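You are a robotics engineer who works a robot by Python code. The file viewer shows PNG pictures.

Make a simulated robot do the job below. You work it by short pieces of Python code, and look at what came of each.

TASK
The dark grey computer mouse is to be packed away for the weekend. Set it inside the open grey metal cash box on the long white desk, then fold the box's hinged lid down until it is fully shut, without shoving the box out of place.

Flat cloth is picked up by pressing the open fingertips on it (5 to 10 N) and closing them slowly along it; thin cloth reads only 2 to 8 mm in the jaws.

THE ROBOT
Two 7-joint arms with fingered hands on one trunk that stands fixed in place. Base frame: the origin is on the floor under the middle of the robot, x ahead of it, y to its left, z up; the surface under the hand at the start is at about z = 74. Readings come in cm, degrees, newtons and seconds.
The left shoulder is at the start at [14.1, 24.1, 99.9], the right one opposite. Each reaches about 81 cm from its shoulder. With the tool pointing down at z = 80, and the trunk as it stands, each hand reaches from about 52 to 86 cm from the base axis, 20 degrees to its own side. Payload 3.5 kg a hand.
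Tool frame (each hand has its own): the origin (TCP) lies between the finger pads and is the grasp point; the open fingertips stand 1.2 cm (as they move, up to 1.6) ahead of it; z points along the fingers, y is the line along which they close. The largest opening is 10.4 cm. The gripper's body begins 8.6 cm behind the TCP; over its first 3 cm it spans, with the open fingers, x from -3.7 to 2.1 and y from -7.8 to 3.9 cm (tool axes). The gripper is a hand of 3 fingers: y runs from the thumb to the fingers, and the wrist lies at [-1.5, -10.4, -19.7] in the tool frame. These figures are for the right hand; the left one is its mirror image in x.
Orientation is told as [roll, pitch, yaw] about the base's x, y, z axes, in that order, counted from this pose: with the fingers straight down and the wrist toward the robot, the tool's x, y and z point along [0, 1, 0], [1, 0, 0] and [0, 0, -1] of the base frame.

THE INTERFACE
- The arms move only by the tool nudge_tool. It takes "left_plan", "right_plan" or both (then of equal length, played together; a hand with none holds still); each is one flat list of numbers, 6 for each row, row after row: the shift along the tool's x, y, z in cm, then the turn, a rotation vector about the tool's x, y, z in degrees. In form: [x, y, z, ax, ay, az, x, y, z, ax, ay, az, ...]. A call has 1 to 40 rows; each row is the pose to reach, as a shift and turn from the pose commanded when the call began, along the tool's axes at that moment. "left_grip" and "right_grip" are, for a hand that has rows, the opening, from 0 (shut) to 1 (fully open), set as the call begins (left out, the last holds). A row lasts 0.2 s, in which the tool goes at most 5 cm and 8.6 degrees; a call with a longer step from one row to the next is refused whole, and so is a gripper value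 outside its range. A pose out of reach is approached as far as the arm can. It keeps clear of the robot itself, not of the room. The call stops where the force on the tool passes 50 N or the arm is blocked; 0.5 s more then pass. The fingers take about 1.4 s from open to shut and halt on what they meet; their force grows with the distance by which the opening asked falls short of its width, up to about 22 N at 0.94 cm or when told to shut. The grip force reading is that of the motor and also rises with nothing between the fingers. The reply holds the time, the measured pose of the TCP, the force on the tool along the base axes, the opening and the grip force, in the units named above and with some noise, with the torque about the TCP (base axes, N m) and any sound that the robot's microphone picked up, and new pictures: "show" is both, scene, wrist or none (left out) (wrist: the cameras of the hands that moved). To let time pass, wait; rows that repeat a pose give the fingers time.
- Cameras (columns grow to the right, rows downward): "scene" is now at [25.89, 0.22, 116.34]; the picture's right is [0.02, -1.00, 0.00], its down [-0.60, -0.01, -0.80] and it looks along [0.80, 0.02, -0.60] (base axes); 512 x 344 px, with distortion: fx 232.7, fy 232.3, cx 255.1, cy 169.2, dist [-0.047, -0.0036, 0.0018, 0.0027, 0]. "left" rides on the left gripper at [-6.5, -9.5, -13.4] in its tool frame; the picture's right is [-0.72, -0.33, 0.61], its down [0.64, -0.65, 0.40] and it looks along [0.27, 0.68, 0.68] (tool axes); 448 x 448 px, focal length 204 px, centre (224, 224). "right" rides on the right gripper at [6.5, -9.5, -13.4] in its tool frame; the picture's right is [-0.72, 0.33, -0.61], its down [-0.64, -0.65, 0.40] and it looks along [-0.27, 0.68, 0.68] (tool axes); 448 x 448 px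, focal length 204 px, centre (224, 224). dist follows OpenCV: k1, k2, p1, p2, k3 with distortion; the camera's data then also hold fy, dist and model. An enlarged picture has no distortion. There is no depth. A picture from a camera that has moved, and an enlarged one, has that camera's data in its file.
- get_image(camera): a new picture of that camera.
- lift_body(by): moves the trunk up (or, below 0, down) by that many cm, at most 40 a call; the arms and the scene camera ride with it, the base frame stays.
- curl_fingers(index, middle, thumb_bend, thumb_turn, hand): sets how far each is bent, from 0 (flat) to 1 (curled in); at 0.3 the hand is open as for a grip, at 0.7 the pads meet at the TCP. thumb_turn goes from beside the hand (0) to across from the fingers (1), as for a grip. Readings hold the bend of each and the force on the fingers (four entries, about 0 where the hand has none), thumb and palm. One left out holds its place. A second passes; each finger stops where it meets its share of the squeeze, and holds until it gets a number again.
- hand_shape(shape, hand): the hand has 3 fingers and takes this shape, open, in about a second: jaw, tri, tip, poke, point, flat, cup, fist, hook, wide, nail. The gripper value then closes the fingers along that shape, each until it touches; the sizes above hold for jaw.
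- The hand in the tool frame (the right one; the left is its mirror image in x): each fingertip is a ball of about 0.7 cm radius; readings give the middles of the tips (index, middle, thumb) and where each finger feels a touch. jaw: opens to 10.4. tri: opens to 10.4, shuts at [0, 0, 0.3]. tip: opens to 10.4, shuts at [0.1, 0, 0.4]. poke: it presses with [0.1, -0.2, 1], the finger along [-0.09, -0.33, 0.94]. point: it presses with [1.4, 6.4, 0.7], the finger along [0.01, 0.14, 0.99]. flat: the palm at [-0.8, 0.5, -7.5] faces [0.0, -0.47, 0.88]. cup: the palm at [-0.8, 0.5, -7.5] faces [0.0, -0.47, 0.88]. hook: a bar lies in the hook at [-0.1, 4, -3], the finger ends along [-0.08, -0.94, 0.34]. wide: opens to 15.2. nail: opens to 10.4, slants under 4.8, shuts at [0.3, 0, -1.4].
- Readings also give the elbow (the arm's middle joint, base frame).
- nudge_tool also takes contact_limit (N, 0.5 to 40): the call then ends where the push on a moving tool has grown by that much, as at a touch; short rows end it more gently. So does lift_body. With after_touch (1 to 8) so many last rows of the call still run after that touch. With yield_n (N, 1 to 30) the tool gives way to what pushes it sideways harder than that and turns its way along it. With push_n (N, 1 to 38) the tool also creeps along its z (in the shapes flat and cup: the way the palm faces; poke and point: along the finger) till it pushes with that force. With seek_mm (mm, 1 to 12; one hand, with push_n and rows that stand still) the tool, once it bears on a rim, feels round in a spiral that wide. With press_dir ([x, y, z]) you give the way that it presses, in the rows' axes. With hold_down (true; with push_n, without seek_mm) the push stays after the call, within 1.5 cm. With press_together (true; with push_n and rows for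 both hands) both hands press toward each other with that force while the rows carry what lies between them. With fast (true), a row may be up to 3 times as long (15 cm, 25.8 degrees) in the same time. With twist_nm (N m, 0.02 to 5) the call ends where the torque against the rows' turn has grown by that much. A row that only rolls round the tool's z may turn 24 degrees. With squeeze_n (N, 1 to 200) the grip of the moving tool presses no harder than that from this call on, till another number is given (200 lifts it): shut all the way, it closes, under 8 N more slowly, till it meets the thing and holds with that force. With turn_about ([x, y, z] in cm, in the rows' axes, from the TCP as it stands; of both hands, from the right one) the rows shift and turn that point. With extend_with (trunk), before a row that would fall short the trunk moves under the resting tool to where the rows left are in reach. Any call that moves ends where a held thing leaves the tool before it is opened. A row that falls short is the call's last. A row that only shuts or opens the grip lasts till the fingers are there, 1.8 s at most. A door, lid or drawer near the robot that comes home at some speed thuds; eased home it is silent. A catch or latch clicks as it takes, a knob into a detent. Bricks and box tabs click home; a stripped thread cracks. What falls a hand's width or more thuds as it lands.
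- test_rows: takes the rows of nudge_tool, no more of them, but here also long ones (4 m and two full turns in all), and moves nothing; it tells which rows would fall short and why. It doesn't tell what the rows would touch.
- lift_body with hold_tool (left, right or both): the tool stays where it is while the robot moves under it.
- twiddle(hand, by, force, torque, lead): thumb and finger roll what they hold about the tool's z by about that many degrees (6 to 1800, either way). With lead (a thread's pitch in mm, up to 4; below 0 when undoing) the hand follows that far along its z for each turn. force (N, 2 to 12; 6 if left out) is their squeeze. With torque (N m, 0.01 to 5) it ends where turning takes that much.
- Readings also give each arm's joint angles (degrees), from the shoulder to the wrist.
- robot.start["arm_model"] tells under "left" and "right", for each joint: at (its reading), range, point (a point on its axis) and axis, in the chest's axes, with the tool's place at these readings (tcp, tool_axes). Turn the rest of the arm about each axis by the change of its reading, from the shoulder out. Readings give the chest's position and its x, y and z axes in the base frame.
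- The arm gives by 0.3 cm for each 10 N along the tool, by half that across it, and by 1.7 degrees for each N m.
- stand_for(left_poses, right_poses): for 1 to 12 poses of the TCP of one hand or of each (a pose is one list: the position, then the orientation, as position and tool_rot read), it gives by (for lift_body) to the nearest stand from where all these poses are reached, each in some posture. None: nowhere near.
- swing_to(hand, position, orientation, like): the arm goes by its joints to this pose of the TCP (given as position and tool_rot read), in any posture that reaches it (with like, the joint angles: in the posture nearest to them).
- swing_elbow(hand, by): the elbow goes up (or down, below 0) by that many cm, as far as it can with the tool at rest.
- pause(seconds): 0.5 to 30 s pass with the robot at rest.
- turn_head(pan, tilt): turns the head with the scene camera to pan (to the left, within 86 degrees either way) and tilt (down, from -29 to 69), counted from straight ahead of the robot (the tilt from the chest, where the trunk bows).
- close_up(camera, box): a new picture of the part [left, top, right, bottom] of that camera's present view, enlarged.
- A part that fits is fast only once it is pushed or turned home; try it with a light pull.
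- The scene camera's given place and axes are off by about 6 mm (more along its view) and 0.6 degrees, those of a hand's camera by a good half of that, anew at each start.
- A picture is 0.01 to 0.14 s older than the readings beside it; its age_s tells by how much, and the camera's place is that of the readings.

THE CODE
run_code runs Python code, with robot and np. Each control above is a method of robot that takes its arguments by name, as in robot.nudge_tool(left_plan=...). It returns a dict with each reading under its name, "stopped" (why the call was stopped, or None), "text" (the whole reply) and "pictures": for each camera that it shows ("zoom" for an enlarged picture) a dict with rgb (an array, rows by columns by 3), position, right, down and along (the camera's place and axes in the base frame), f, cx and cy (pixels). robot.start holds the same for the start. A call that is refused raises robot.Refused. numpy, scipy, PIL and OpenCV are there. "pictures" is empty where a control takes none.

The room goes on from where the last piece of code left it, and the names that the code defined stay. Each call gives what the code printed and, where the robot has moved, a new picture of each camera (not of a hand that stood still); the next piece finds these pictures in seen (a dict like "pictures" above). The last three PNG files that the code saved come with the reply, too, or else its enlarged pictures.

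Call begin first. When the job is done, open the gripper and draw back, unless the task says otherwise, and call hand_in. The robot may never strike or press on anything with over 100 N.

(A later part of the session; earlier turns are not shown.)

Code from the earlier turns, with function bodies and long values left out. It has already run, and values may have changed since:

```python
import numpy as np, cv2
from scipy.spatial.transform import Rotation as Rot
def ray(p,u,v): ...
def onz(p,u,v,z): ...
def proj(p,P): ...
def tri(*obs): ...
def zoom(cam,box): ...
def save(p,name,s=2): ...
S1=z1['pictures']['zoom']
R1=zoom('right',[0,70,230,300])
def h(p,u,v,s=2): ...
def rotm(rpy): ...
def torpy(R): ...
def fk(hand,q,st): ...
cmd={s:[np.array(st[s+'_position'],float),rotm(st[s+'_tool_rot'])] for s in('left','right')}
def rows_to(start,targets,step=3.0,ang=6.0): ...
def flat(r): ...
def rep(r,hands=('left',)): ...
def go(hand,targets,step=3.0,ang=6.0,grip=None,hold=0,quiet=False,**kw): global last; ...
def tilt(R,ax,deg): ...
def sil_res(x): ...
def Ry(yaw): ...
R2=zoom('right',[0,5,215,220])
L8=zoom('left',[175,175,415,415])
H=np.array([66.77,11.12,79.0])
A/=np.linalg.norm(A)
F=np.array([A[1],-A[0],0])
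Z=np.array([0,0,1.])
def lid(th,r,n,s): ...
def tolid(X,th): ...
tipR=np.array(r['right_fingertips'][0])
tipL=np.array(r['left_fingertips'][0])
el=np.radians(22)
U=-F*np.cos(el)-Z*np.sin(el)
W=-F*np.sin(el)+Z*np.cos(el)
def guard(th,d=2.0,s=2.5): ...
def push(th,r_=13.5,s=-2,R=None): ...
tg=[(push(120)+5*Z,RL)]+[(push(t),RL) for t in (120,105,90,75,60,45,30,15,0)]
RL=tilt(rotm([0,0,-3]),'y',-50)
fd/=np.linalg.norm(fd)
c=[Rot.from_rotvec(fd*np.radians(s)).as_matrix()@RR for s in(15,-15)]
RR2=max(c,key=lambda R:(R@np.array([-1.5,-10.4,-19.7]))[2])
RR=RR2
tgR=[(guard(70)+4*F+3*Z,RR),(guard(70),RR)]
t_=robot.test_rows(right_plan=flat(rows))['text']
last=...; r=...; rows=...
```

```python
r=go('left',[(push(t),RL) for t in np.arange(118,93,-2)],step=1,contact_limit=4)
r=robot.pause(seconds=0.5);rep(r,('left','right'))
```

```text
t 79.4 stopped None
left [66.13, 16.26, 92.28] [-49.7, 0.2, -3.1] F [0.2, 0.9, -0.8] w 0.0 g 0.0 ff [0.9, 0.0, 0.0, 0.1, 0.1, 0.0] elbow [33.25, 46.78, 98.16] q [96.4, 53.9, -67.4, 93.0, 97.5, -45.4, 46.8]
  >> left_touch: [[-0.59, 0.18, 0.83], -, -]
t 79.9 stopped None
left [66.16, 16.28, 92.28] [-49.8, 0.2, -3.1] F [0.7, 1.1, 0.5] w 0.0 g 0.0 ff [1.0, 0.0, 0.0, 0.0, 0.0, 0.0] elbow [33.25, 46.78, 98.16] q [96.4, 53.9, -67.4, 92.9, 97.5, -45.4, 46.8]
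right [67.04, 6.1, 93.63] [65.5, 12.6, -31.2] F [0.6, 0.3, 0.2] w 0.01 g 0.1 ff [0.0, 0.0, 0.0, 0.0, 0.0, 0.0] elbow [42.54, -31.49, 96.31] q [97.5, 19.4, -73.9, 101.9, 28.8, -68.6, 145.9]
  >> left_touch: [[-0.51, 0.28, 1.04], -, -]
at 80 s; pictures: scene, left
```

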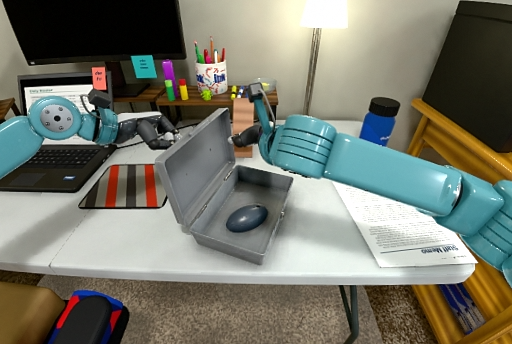

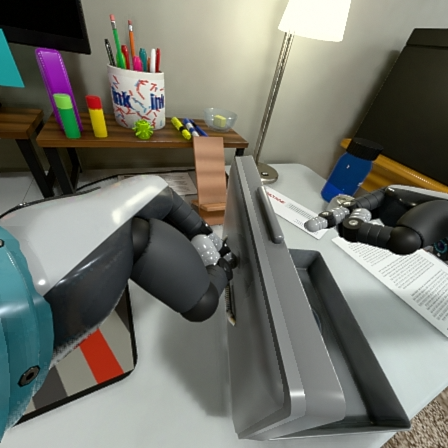

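```python
def ang_from(p,u,v,r_=17.0,n=0,s=-12.4):
    ths=np.arange(-3,112,0.25);e=[np.linalg.norm(proj(p,lid(t,r_,n,s))-[u,v]) for t in ths];i=int(np.argmin(e));return ths[i],round(e[i],1)
print(ang_from(seen['scene'],163,164),ang_from(seen['left'],346,421))
r=go('left',[(push(t),RL) for t in np.arange(92.5,77,-1.5)],step=1,contact_limit=4)
r=robot.pause(seconds=0.8);rep(r,('left','right'))
```

```text
(np.float64(92.25), np.float64(1.3)) (np.float64(94.5), np.float64(2.3))
t 82.7 stopped None
left [64.83, 12.52, 92.85] [-49.8, 0.2, -3.2] F [0.6, 0.8, -0.5] w 0.0 g 0.1 ff [0.0, 0.0, 0.0, 0.0, 0.1, 0.0] elbow [34.02, 46.1, 98.57] q [97.9, 51.9, -68.9, 98.3, 90.0, -44.6, 57.5]
t 83.5 stopped None
left [64.84, 12.56, 92.85] [-49.8, 0.3, -3.1] F [0.3, -0.5, 0.0] w 0.0 g 0.0 ff [0.0, 0.0, 0.0, 0.0, 0.0, 0.0] elbow [34.04, 46.1, 98.39] q [97.8, 51.9, -68.9, 98.3, 90.0, -44.6, 57.5]
right [67.04, 6.1, 93.64] [65.5, 12.6, -31.2] F [-0.5, 0.2, 0.3] w 0.01 g 0.0 ff [0.1, 0.1, 0.1, 0.0, 0.0, 0.0] elbow [42.54, -31.49, 96.31] q [97.5, 19.4, -73.9, 101.9, 28.8, -68.6, 145.9]
at 83 s; pictures: scene, left
```

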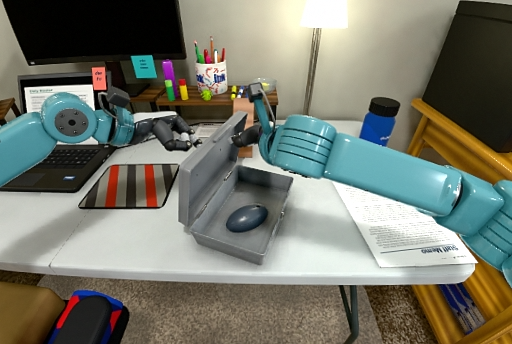

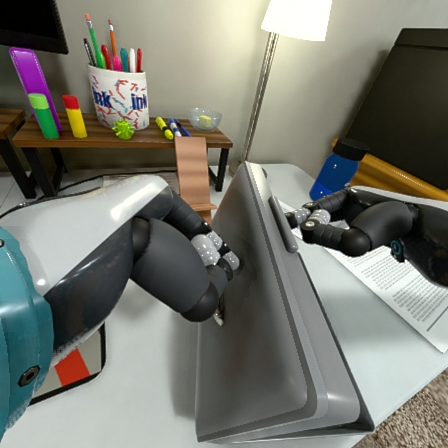

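```python
def both(tl,tr,hold=0,**kw):
    global last
    rl=rows_to(cmd['left'],tl,step=5,ang=8.5);rr=rows_to(cmd['right'],tr,step=5,ang=8.5)
    assert len(rl)==len(rr)
    rl+=[rl[-1]]*hold;rr+=[rr[-1]]*hold
    r=robot.nudge_tool(left_plan=flat(rl),right_plan=flat(rr),**kw);last=r
    for s,t in(('left',tl),('right',tr)):
        pm=np.array(r[s+'_position'])
        if r['stopped'] or np.linalg.norm(pm-t[-1][0])>0.8: cmd[s]=[pm,rotm(r[s+'_tool_rot'])];print('reset',s)
        else: cmd[s]=[np.array(t[-1][0]),t[-1][1]]
    rep(r,('left','right'));return r
ths=np.arange(76,57,-1.5)
r=both([(push(t),RL) for t in ths],[(guard(t-7),RR) for t in ths],contact_limit=4)
r=robot.pause(seconds=0.6);rep(r,('left','right'));print(ths[-1])
```

```text
t 86.6 stopped None
left [63.23, 8.08, 92.09] [-49.8, 0.3, -3.2] F [-0.3, -0.6, -0.1] w 0.0 g 0.1 ff [0.0, 0.0, 0.0, 0.0, 0.0, 0.0] elbow [35.16, 44.89, 98.69] q [98.9, 49.0, -72.1, 103.9, 80.1, -43.1, 70.1]
right [65.45, 1.33, 90.84] [65.5, 12.6, -31.3] F [-0.6, -2.3, 0.4] w 0.01 g 0.0 ff [0.0, 0.1, 0.1, 0.0, 1.9, 0.0] elbow [40.36, -36.41, 94.45] q [93.2, 29.0, -74.5, 111.0, 26.5, -66.6, 147.2]
  >> right_touch: [-, -, [0.58, -2.18, -2.04]]
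t 87.2 stopped None
left [63.25, 8.09, 92.09] [-49.8, 0.3, -3.1] F [0.9, -0.1, -0.1] w 0.0 g 0.0 ff [0.0, 0.1, 0.0, 0.0, 0.0, 0.0] elbow [35.16, 44.89, 98.69] q [98.9, 49.0, -72.1, 103.8, 80.1, -43.1, 70.0]
right [65.46, 1.33, 90.85] [65.5, 12.6, -31.3] F [-0.8, -2.3, 0.4] w 0.01 g 0.1 ff [0.0, 0.1, 0.1, 0.1, 2.0, 0.1] elbow [40.31, -36.04, 94.59] q [93.2, 29.0, -74.5, 111.0, 26.6, -66.5, 147.2]
  >> right_touch: [-, -, [0.53, -2.17, -1.91]]
58.0
at 87 s; pictures: scene, right, left
```

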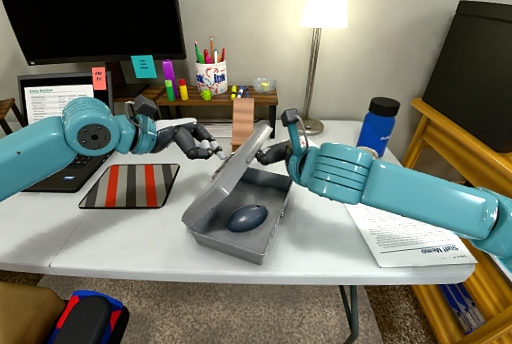

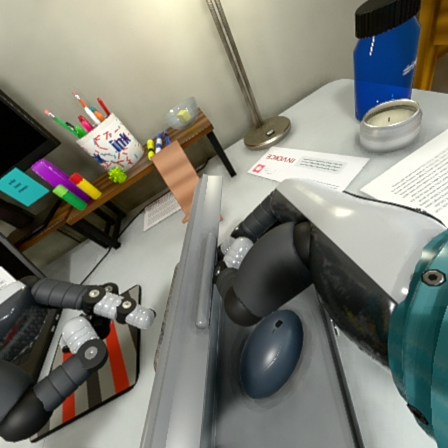

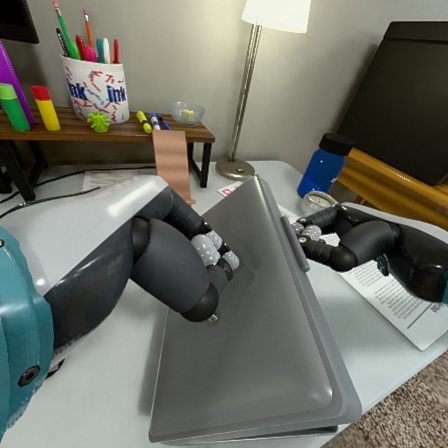

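```python
Za=zoom('right',[170,200,300,330]);save(Za,'Za.png')
Zb=zoom('left',[255,180,375,300]);save(Zb,'Zb.png')
Zc=zoom('scene',[170,105,320,275]);save(Zc,'Zc.png')
pR=np.array(r['right_position']);Rm=rotm(r['right_tool_rot'])
cpt=pR+Rm@np.array([0.55,-2.17,-1.97]);tip=pR+Rm@np.array(r['right_fingertips'][0])
print(ang_from(seen['left'],361,421),ang_from(seen['right'],223,176,s=12.4))
print('box frame: contact',tolid(cpt,0),'tip',tolid(tip,0),'thumb tip',tolid(pR+Rm@np.array(r['right_fingertips'][2]),0),'mid tip',tolid(pR+Rm@np.array(r['right_fingertips'][1]),0))
q=tolid(cpt,0);print('contact radius, angle',np.hypot(q[0],q[1]),np.degrees(np.arctan2(q[1],q[0])))
q=tolid(tip,0);print('tip radius, angle',np.hypot(q[0],q[1]),np.degrees(np.arctan2(q[1],q[0])))
print(r['right_bend'],r['right_fingertips'])
```

```text
(np.float64(54.75), np.float64(4.0)) (np.float64(52.5), np.float64(3.7))
box frame: contact [10.82 13.61 -0.05] tip [ 9.36 11.94  2.12] thumb tip [13.14 14.11  1.57] mid tip [14.22 12.98  1.11]
contact radius, angle 17.38809160133012 51.50532030993664
tip radius, angle 15.175632669117523 51.9090954728863
[0.71, 0.93, 1.0, 1.0] [[0.21, -0.02, 0.24], [-0.93, -0.25, -4.69], [0.6, -0.27, -4.13]]
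at 87 s; pictures: Za.png, Zb.png, Zc.png
```

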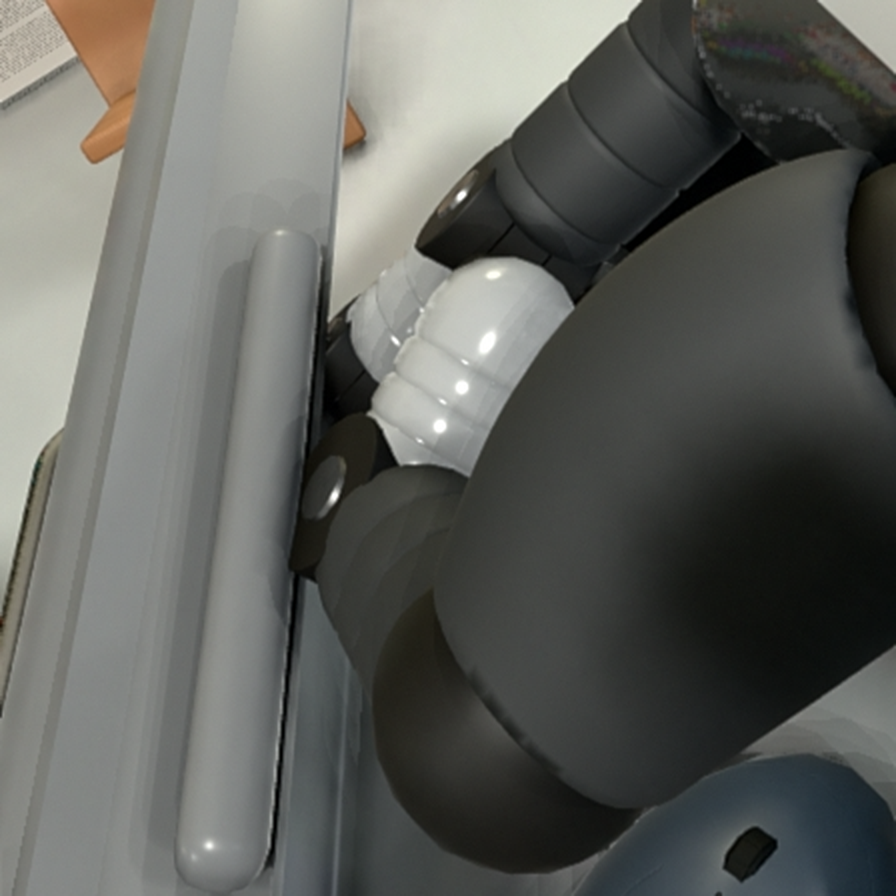

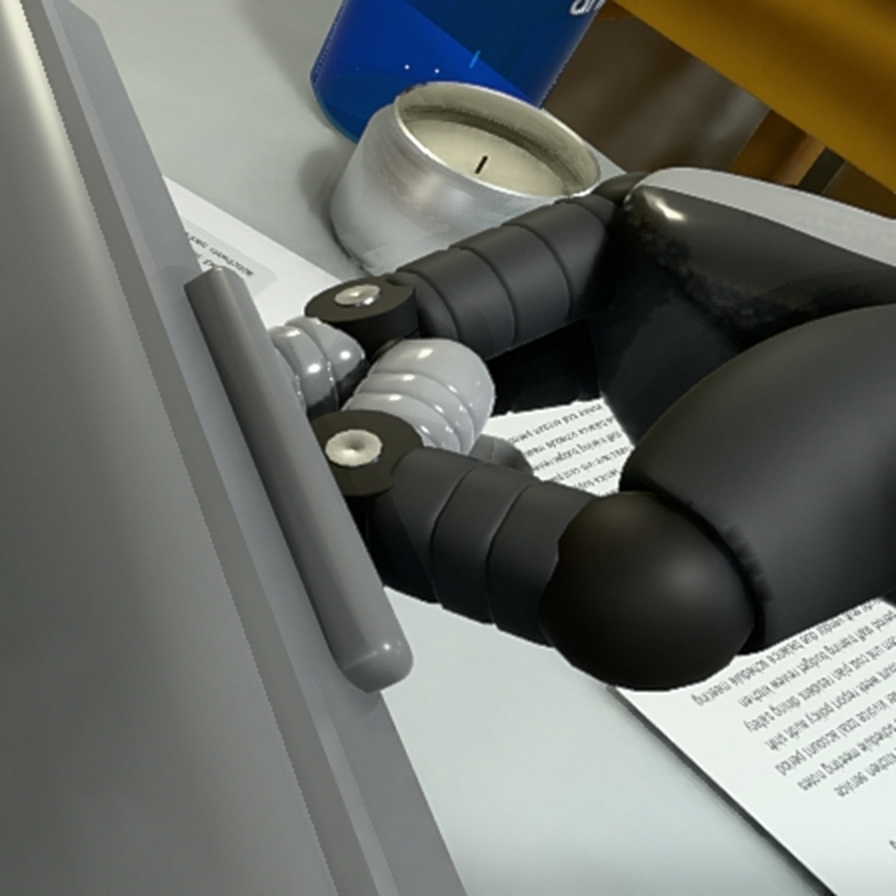

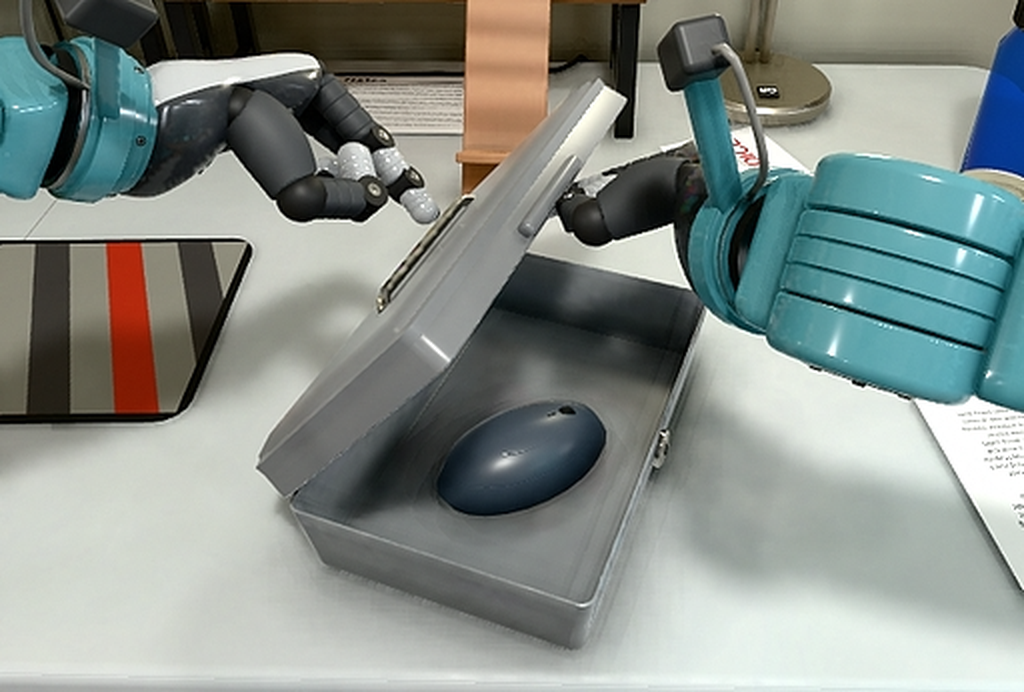

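```python
def rstat(r):
    pR=np.array(r['right_position']);Rm=rotm(r['right_tool_rot'])
    q=tolid(pR+Rm@np.array(r['right_fingertips'][0]),0);print('tip box',q,'r',round(np.hypot(q[0],q[1]),2),'ang',round(np.degrees(np.arctan2(q[1],q[0])),1))
    for t in (r.get('right_touch') or []):
        try:
            q=tolid(pR+Rm@np.array(t,float),0);print('touch box',q,'r',round(np.hypot(q[0],q[1]),2),'ang',round(np.degrees(np.arctan2(q[1],q[0])),1))
        except Exception: pass
    print(fk('right',r['right_joint angles'],r)[0][3:6])
ths=np.linspace(50,30,14);ds=np.linspace(1.9,1.3,14)
r=go('right',[(guard(t,d),RR) for t,d in zip(ths,ds)],contact_limit=5,hold=2);rstat(r)
```

```text
t 90.6 stopped None
right [63.86, -3.03, 86.46] [65.5, 12.6, -31.3] F [0.5, -1.7, -1.0] w 0.01 g 0.0 ff [1.0, 0.1, 0.0, 0.1, 2.1, 0.0] elbow [37.45, -40.58, 92.34] q [86.7, 38.0, -75.8, 117.1, 21.2, -61.6, 148.7]
  >> right_touch: [[0.81, 0.52, -1.27], -, [0.51, -2.27, -1.9]]
tip box [13.99  7.57  2.27] r 15.9 ang 28.4
touch box [15.27  8.58  2.61] r 17.51 ang 29.3
touch box [15.4   9.18 -0.2 ] r 17.93 ang 30.8
[[ 37.43 -40.41  92.33]
 [ 42.3  -32.43  92.79]
 [ 46.88 -14.24  95.39]]
at 91 s; pictures: scene, right
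```

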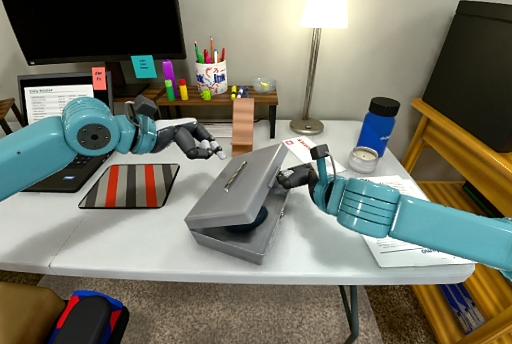

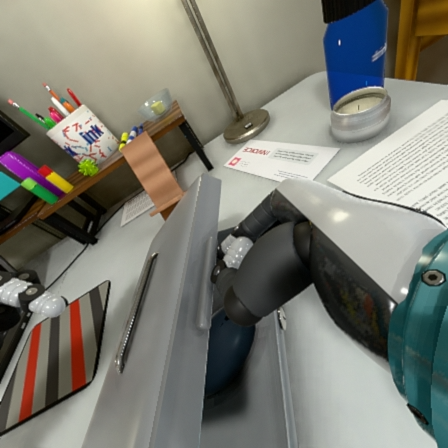

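```python
ths=np.linspace(29,10,14);ds=np.linspace(1.2,0.7,14)
r=go('right',[(guard(t,d),RR) for t,d in zip(ths,ds)],contact_limit=5,hold=2);rstat(r)
Zc=zoom('scene',[175,150,335,280]);save(Zc,'Zc.png')
Za=zoom('right',[170,200,320,350]);save(Za,'Za.png')
```

```text
t 94.1 stopped None
right [62.95, -5.37, 80.98] [65.3, 12.6, -31.2] F [-0.7, -1.0, -2.1] w 0.01 g 0.0 ff [2.5, 0.0, 0.0, 0.1, 0.0, 0.1] elbow [34.87, -42.34, 90.04] q [79.1, 42.4, -77.6, 117.3, 12.8, -55.4, 151.1]
  >> right_touch: [[0.76, 0.65, -1.08], -, -]
tip box [16.41  1.93  2.25] r 16.52 ang 6.7
touch box [17.64  2.95  2.67] r 17.89 ang 9.5
[[ 34.84 -42.3   89.86]
 [ 40.13 -34.6   89.12]
 [ 45.97 -16.61  89.94]]
at 94 s; pictures: scene, right, Zc.png, Za.png
```

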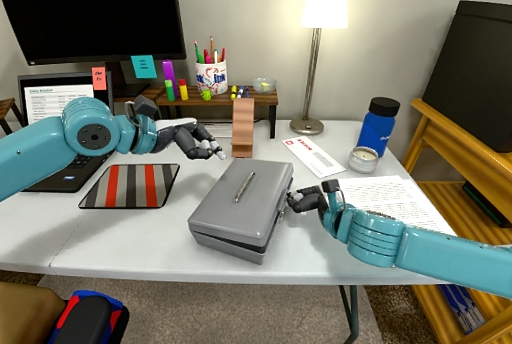

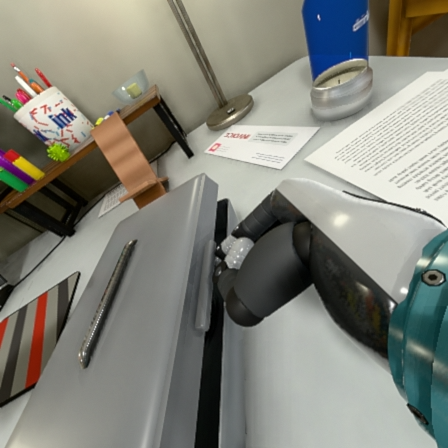

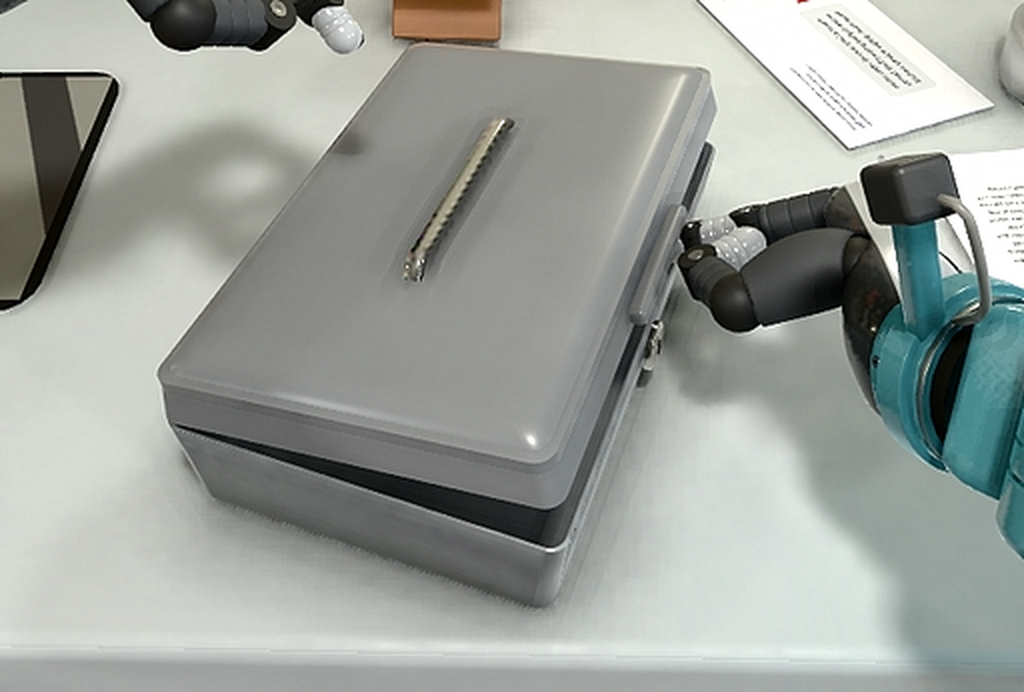

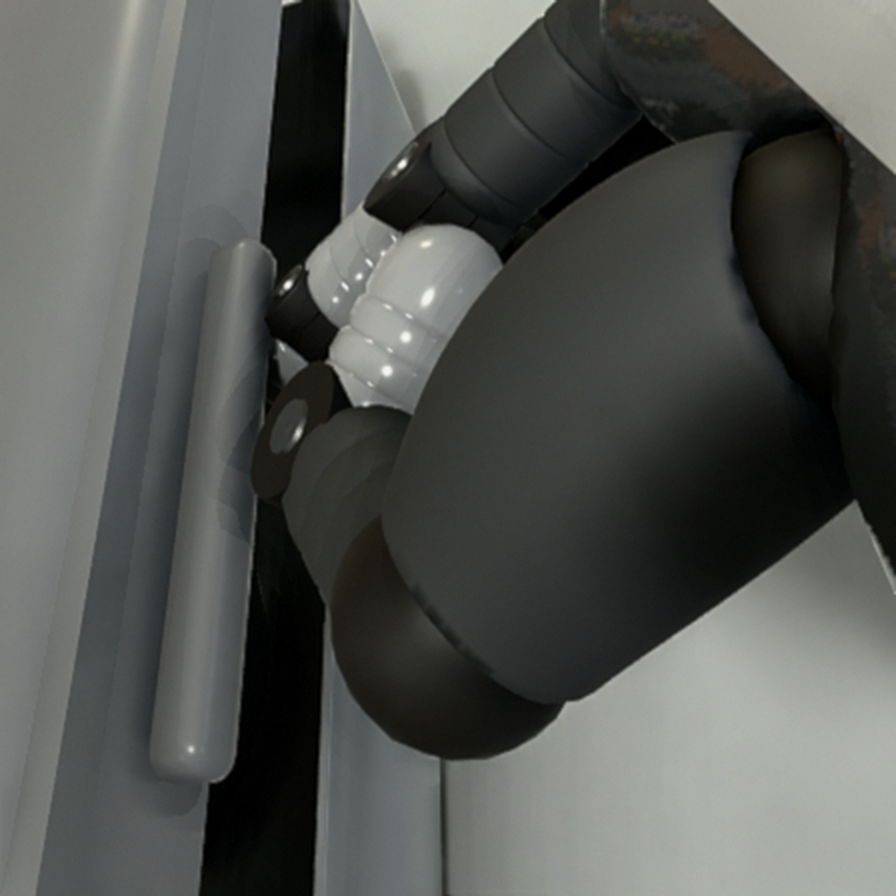

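```python
tipR2=np.array(r['right_fingertips'][0])
def tipat(f_,z_,s=2.3): return H+f_*F+z_*Z+s*A-RR@tipR2
def pathpts(pp,step=0.15):
    out=[]
    for a,b in zip(pp[:-1],pp[1:]):
        a=np.array(a);b=np.array(b);n=max(1,int(np.ceil(np.linalg.norm(b-a)/step)))
        out+=[a+(b-a)*(i+1)/n for i in range(n)]
    return out
r=go('right',[(tipat(*q),RR) for q in pathpts([(16.45,1.93),(16.8,0.9),(17.3,0.55)])],contact_limit=3,hold=2);rstat(r)
Za=zoom('right',[170,200,320,350]);save(Za,'Za.png')
```

```text
(cmd reset to measured)
t 97.2 stopped stopped in row 13 (right hand): the force on the tool changed by as much as was asked; the commanded pose now lies on the row's line, as far along as the tool got
right [62.88, -5.97, 80.01] [65.3, 12.6, -31.2] F [1.1, 0.6, 0.8] w 0.01 g 0.1 ff [4.8, 0.0, 0.0, 0.0, 0.0, 0.0] elbow [34.05, -42.7, 89.16] q [77.3, 43.2, -77.5, 117.2, 11.2, -54.1, 151.4]
  >> right_touch: [[0.28, 0.13, 0.29], -, -]
tip box [17.03  1.04  2.16] r 17.07 ang 3.5
touch box [17.06  1.11  2.31] r 17.1 ang 3.7
[[ 34.24 -42.62  89.34]
 [ 39.61 -35.01  88.39]
 [ 45.73 -17.1   88.9 ]]
at 97 s; pictures: scene, right, Za.png
```

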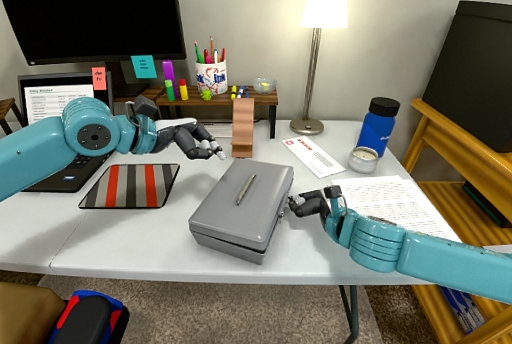

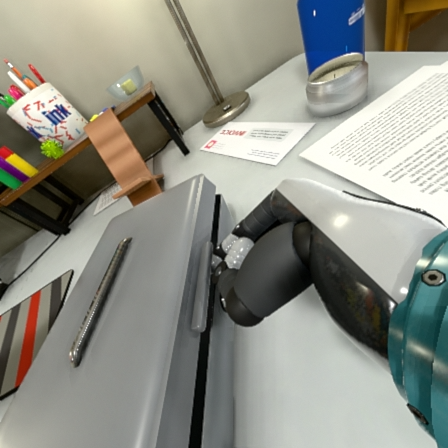

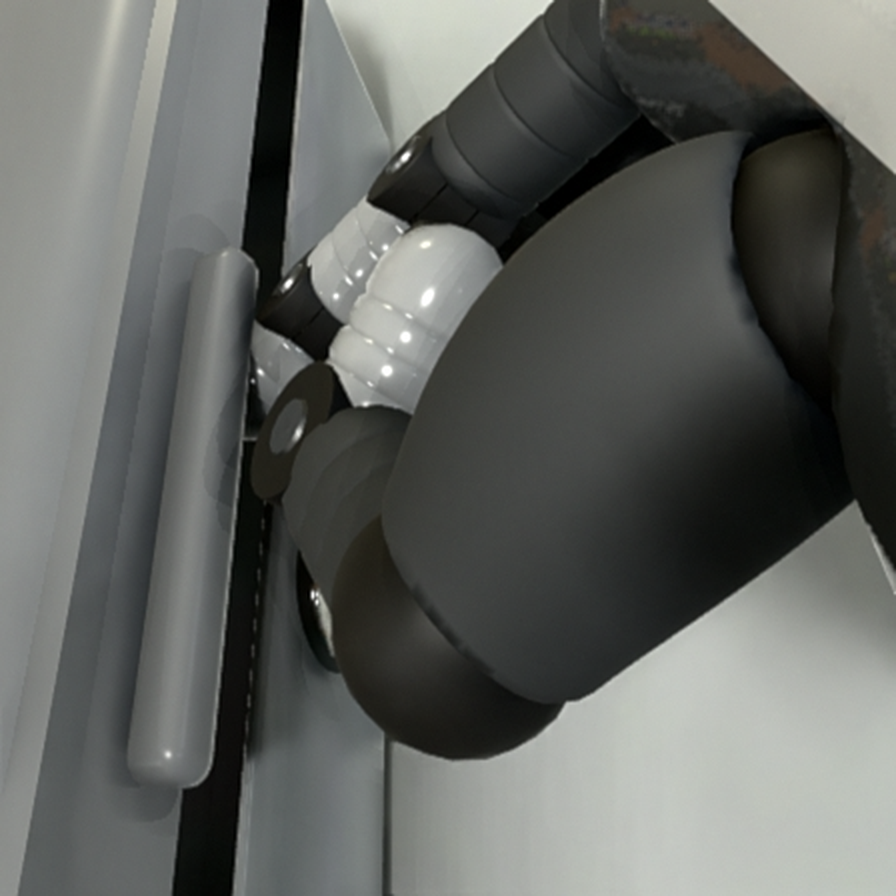

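```python
tipR2=np.array(r['right_fingertips'][0])
r=go('right',[(tipat(*q,s=2.2),RR) for q in pathpts([(17.05,1.1),(17.5,1.0),(17.8,0.7),(17.95,0.3)],0.1)],contact_limit=5,hold=2);rstat(r)
Za=zoom('right',[170,200,320,350]);save(Za,'Za.png')
```

```text
(cmd reset to measured)
t 99.2 stopped stopped in row 8 (right hand): the force on the tool changed by as much as was asked; the commanded pose now lies on the row's line, as far along as the tool got
right [62.7, -6.23, 80.04] [65.4, 12.7, -31.7] F [-1.2, -0.7, 0.5] w 0.01 g 0.0 ff [5.4, 0.1, 0.0, 0.0, 0.0, 0.0] elbow [34.0, -42.98, 89.25] q [76.9, 43.8, -77.0, 117.9, 11.1, -54.6, 151.5]
  >> right_touch: [[0.05, 0.18, 0.63], -, -]
tip box [17.34  1.07  2.08] r 17.37 ang 3.5
touch box [17.16  0.79  2.24] r 17.17 ang 2.6
[[ 33.99 -42.88  89.32]
 [ 39.37 -35.27  88.41]
 [ 45.51 -17.37  89.02]]
at 99 s; pictures: scene, right, Za.png
```

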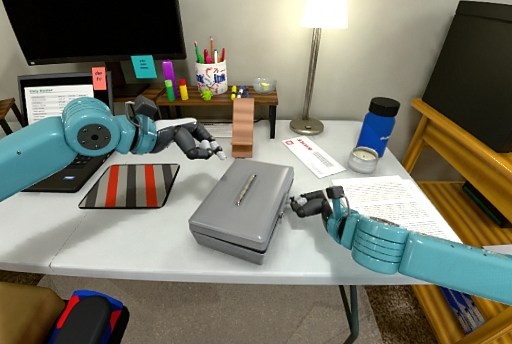

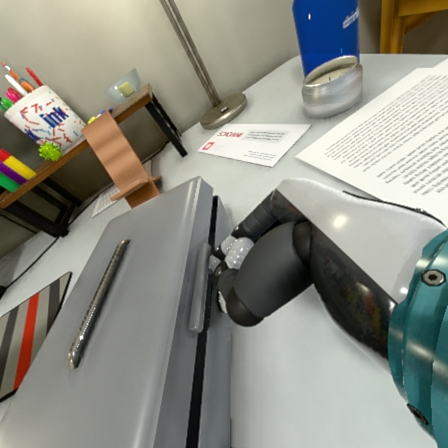

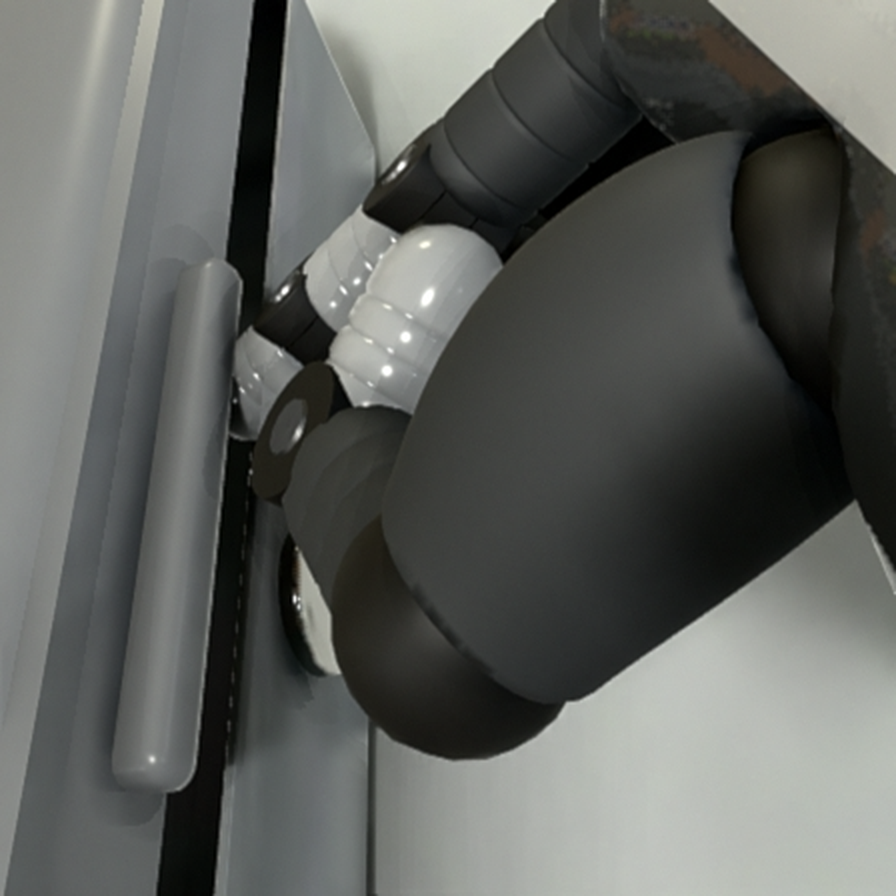

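```python
r=go('right',[(tipat(*q,s=2.2),RR) for q in pathpts([(17.35,1.1),(17.45,1.3),(17.9,1.2),(18.0,0.9)],0.1)],contact_limit=6,hold=2);rstat(r)
Za=zoom('right',[170,200,320,350]);save(Za,'Za.png')
```

```text
t 102.6 stopped None
right [62.6, -6.86, 79.84] [65.2, 12.6, -31.4] F [-0.5, -3.1, -1.5] w 0.01 g 0.0 ff [2.4, 0.1, 0.1, 0.0, 0.1, 0.0] elbow [33.5, -43.51, 89.37] q [76.5, 45.2, -76.8, 118.0, 11.4, -53.1, 150.9]
  >> right_touch: [[0.53, -0.3, 0.68], -, -]
tip box [18.07  0.97  2.01] r 18.1 ang 3.1
touch box [17.46  1.1   2.04] r 17.5 ang 3.6
[[ 33.55 -43.47  89.42]
 [ 39.08 -35.98  88.41]
 [ 45.59 -18.2   88.81]]
at 103 s; pictures: scene, right, Za.png
```

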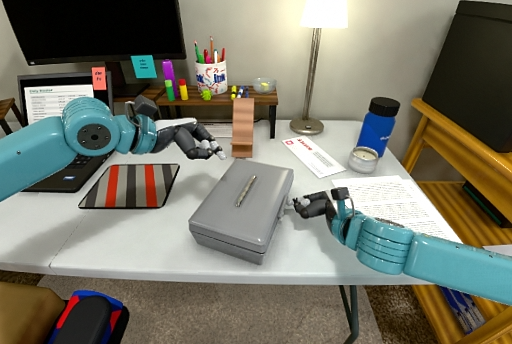

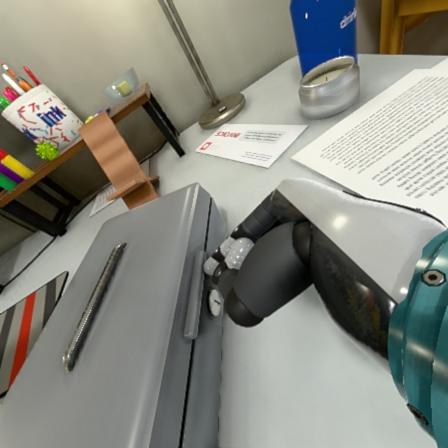

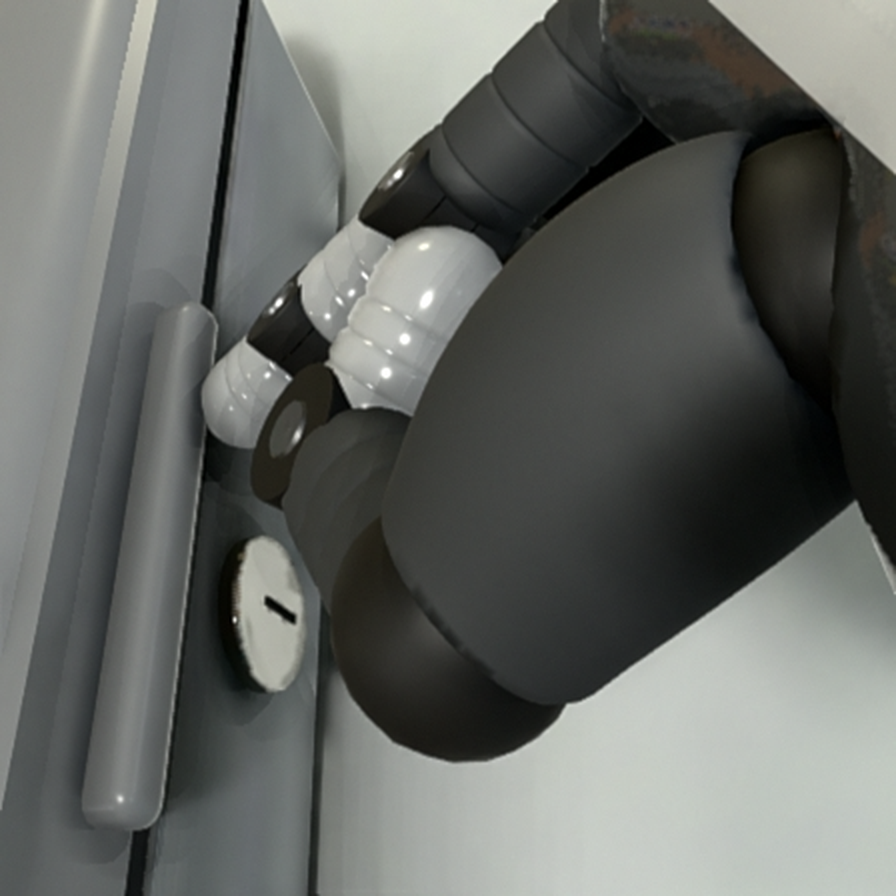

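```python
r=go('right',[(tipat(*q,s=2.2),RR) for q in pathpts([(18.0,0.9),(18.1,0.2),(18.6,-0.1)],0.1)],contact_limit=7,hold=2);rstat(r)
if not r['stopped']:
    r=go('right',[(tipat(21,0.5),RR),(tipat(25,4),RR)],step=0.8)
Za=zoom('right',[90,200,300,410]);save(Za,'Za.png')
Zc=zoom('scene',[175,150,335,280]);save(Zc,'Zc.png')
```

```text
t 106.0 stopped None
right [62.37, -7.5, 78.74] [65.3, 12.5, -31.4] F [-0.1, -0.4, -0.6] w 0.01 g 0.1 ff [0.0, 0.0, 0.0, 0.0, 0.1, 0.1] elbow [32.87, -43.94, 88.92] q [74.6, 46.0, -76.6, 117.8, 9.7, -51.7, 151.2]
tip box [18.63 -0.22  2.03] r 18.63 ang -0.7
[[ 32.91 -43.77  88.94]
 [ 38.53 -36.38  87.71]
 [ 45.32 -18.72  87.77]]
t 108.6 stopped None
right [60.24, -13.39, 82.98] [65.3, 12.6, -31.4] F [-0.2, -0.3, 0.7] w 0.01 g 0.0 ff [0.0, 0.1, 0.1, 0.1, 0.0, 0.0] elbow [28.89, -48.91, 93.03] q [77.8, 60.1, -74.3, 126.9, 18.8, -48.0, 148.4]
at 109 s; pictures: scene, right, Za.png, Zc.png
```

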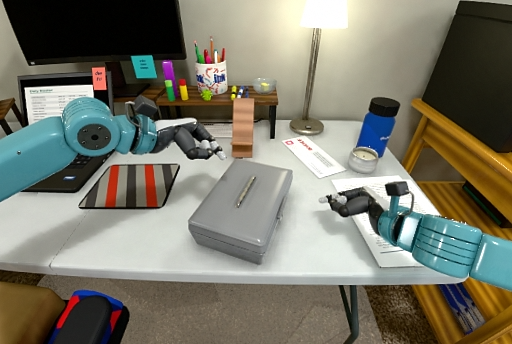

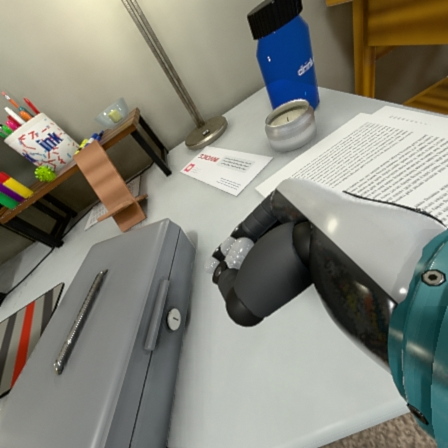

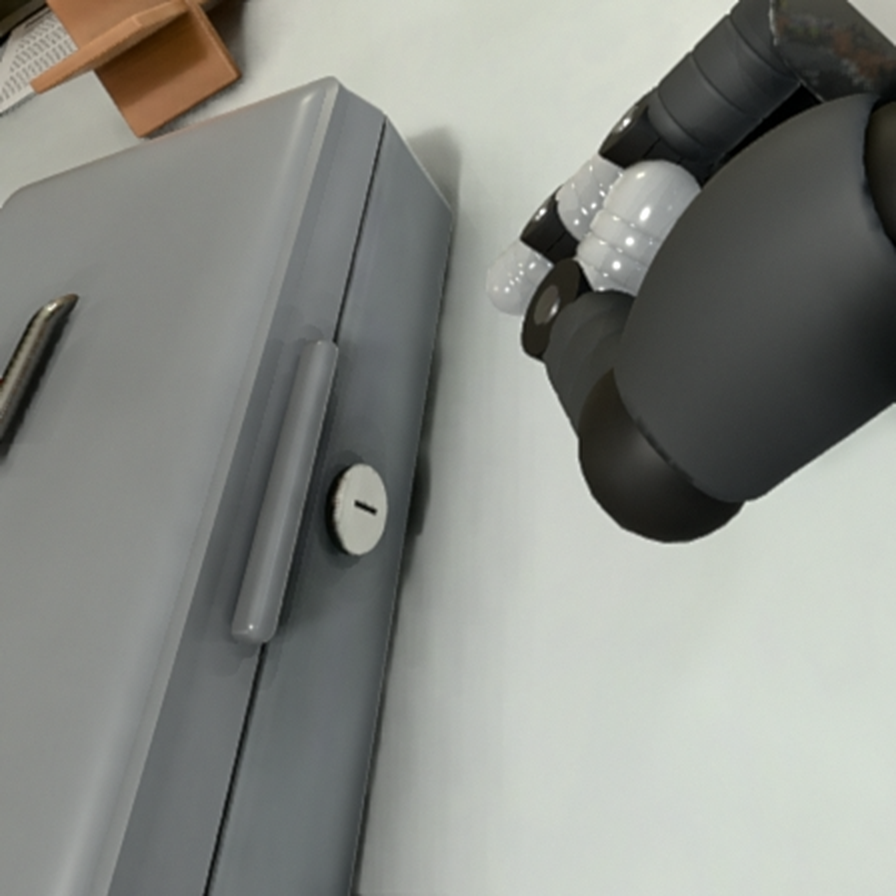

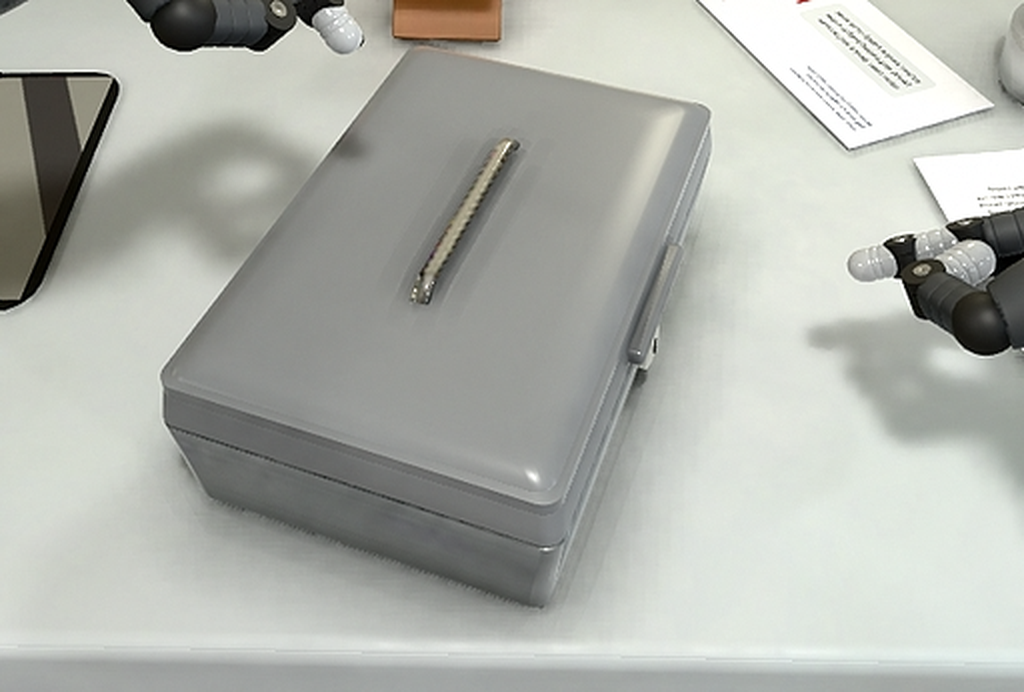

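```python
RL2=tilt(rotm([0,0,-3]),'y',-35)
def ptop(n): return lid(0,13.8,n,0)-RL2@np.array(last['left_fingertips'][0])
p6,p45,p2=ptop(8),ptop(4.6),ptop(2.6)
r=go('left',[(p6,RL2),(p45,RL2)],step=1,ang=3,contact_limit=5)
if not r['stopped']:
    r=go('left',[(p2,RL2)],step=0.12,contact_limit=6)
r=robot.pause(seconds=0.6);rep(r)
Zb=zoom('right',[90,200,300,410]);save(Zb,'Zb.png')
```

```text
t 114.8 stopped None
left [61.67, -1.38, 83.52] [-34.7, 0.4, -3.2] F [-0.2, 0.8, 0.0] w 0.0 g 0.0 ff [0.0, 0.0, 0.0, 0.0, 0.0, 0.1] elbow [40.38, 36.9, 96.85] q [98.5, 30.6, -81.3, 102.9, 53.8, -54.4, 88.2]
(cmd reset to measured)
t 116.8 stopped stopped in row 8 (left hand): the force on the tool changed by as much as was asked; the commanded pose now lies on the row's line, as far along as the tool got
left [61.84, -1.42, 83.26] [-34.8, 0.3, -3.3] F [0.8, 0.4, -0.5] w 0.0 g 0.0 ff [0.0, 0.0, 0.1, 0.1, 0.0, 0.0] elbow [40.44, 37.03, 96.68] q [98.1, 30.6, -81.2, 102.9, 53.4, -54.3, 88.1]
t 117.4 stopped None
left [61.83, -1.44, 83.27] [-34.9, 0.3, -3.3] F [-0.7, 0.4, 1.3] w 0.0 g 0.0 ff [0.3, 0.1, 0.0, 0.1, 0.1, 0.0] elbow [40.81, 36.98, 96.67] q [98.1, 30.6, -81.2, 102.9, 53.4, -54.3, 88.1]
  >> left_touch: [[0.2, 0.16, 0.98], -, -]
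at 117 s; pictures: scene, left, Zb.png
```

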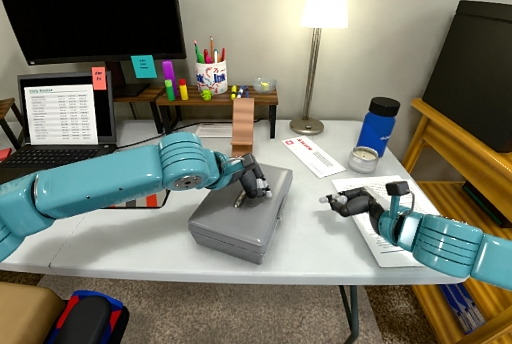

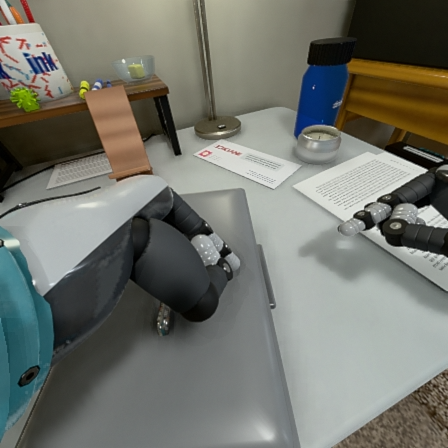

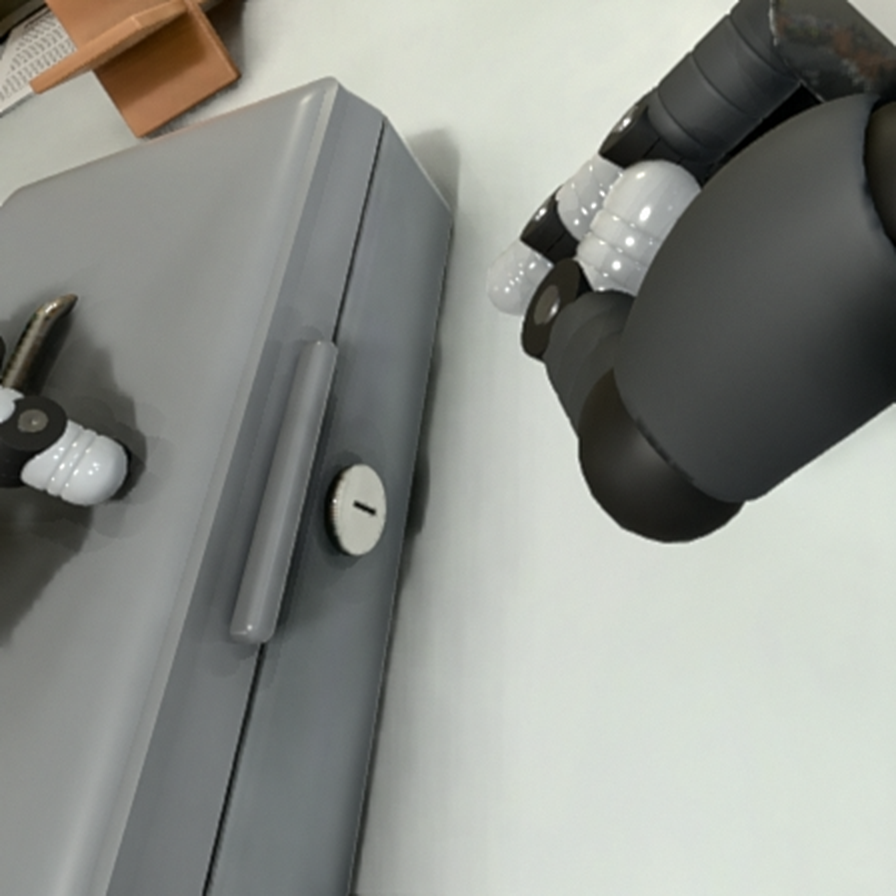

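```python
p,R=cmd['left']
r=go('left',[(p+[0,0,6],R),([58,16,101],tilt(rotm([0,0,0]),'y',-20)),([56,25,107],rotm([0,0,0]))],step=2,ang=4)
p,R=cmd['right']
tg=[(p+[0,-1,12],R),([57,-20,106],tilt(rotm([0,0,-5]),'y',20))]
t_=robot.test_rows(right_plan=flat(rows_to(cmd['right'],tg,step=2,ang=4)))['text'];print(t_)
r=go('right',tg if 'every row' in t_ else tg[:1],step=2,ang=4)
robot.hand_shape(shape='jaw',hand='left');robot.hand_shape(shape='jaw',hand='right')
r=robot.nudge_tool(left_plan=[0]*18,right_plan=[0]*18,left_grip=1,right_grip=1);rep(r,('left','right'))
Se=zoom('scene',[125,85,315,275]);save(Se,'Se.png')
for nm,pt in dict(box_bottom=onz(S1,331,324,74),stand=onz(S1,317,128,74)).items(): print(nm,pt,'expected px now',proj(Se,pt)*2)
```

```text
t 121.9 stopped None
left [55.92, 25.17, 106.93] [-0.2, 0.2, 0.1] F [0.9, 0.1, 0.7] w 0.0 g 0.1 ff [0.0, 0.0, 0.0, 0.0, 0.0, 0.1] elbow [32.4, 45.8, 110.97] q [132.3, 50.6, -70.6, 102.2, 83.8, -100.5, 49.8]
every row is in reach
right fingertips at the last pose, as now bent (base frame): [[56.9, -19.7, 105.8], [56.5, -22.4, 110.1], [56.6, -20.9, 110.0]]
t 126.6 stopped None
right [57.03, -20.05, 105.89] [20.2, 0.0, -4.8] F [-0.1, 0.1, 0.2] w 0.01 g 0.0 ff [0.1, 0.0, 0.0, 0.0, 0.1, 0.0] elbow [32.68, -46.54, 108.65] q [127.0, 52.7, -67.5, 105.5, 87.2, -88.4, 66.1]
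t 129.3 stopped None
left [55.9, 24.97, 106.91] [-0.2, 0.2, 0.1] F [-0.6, -0.4, 0.6] w 10.34 g 0.0 ff [0.1, 0.0, 0.1, 0.0, 0.1, 0.0] elbow [32.45, 45.46, 110.95] q [134.1, 50.6, -71.9, 102.0, 84.6, -100.2, 49.9]
right [57.05, -20.05, 105.88] [20.1, 0.1, -4.9] F [0.3, 0.0, -0.2] w 9.84 g 0.0 ff [0.0, 0.1, 0.0, 0.0, 0.0, 0.0] elbow [32.53, -46.66, 108.62] q [127.0, 52.8, -67.4, 105.6, 87.2, -88.4, 66.2]
box_bottom [50.71 -0.25 74.  ] expected px now [661.71 648.65]
stand [89.69  2.56 74.  ] expected px now [634.31 263.25]
at 129 s; pictures: scene, right, left, Se.png
```

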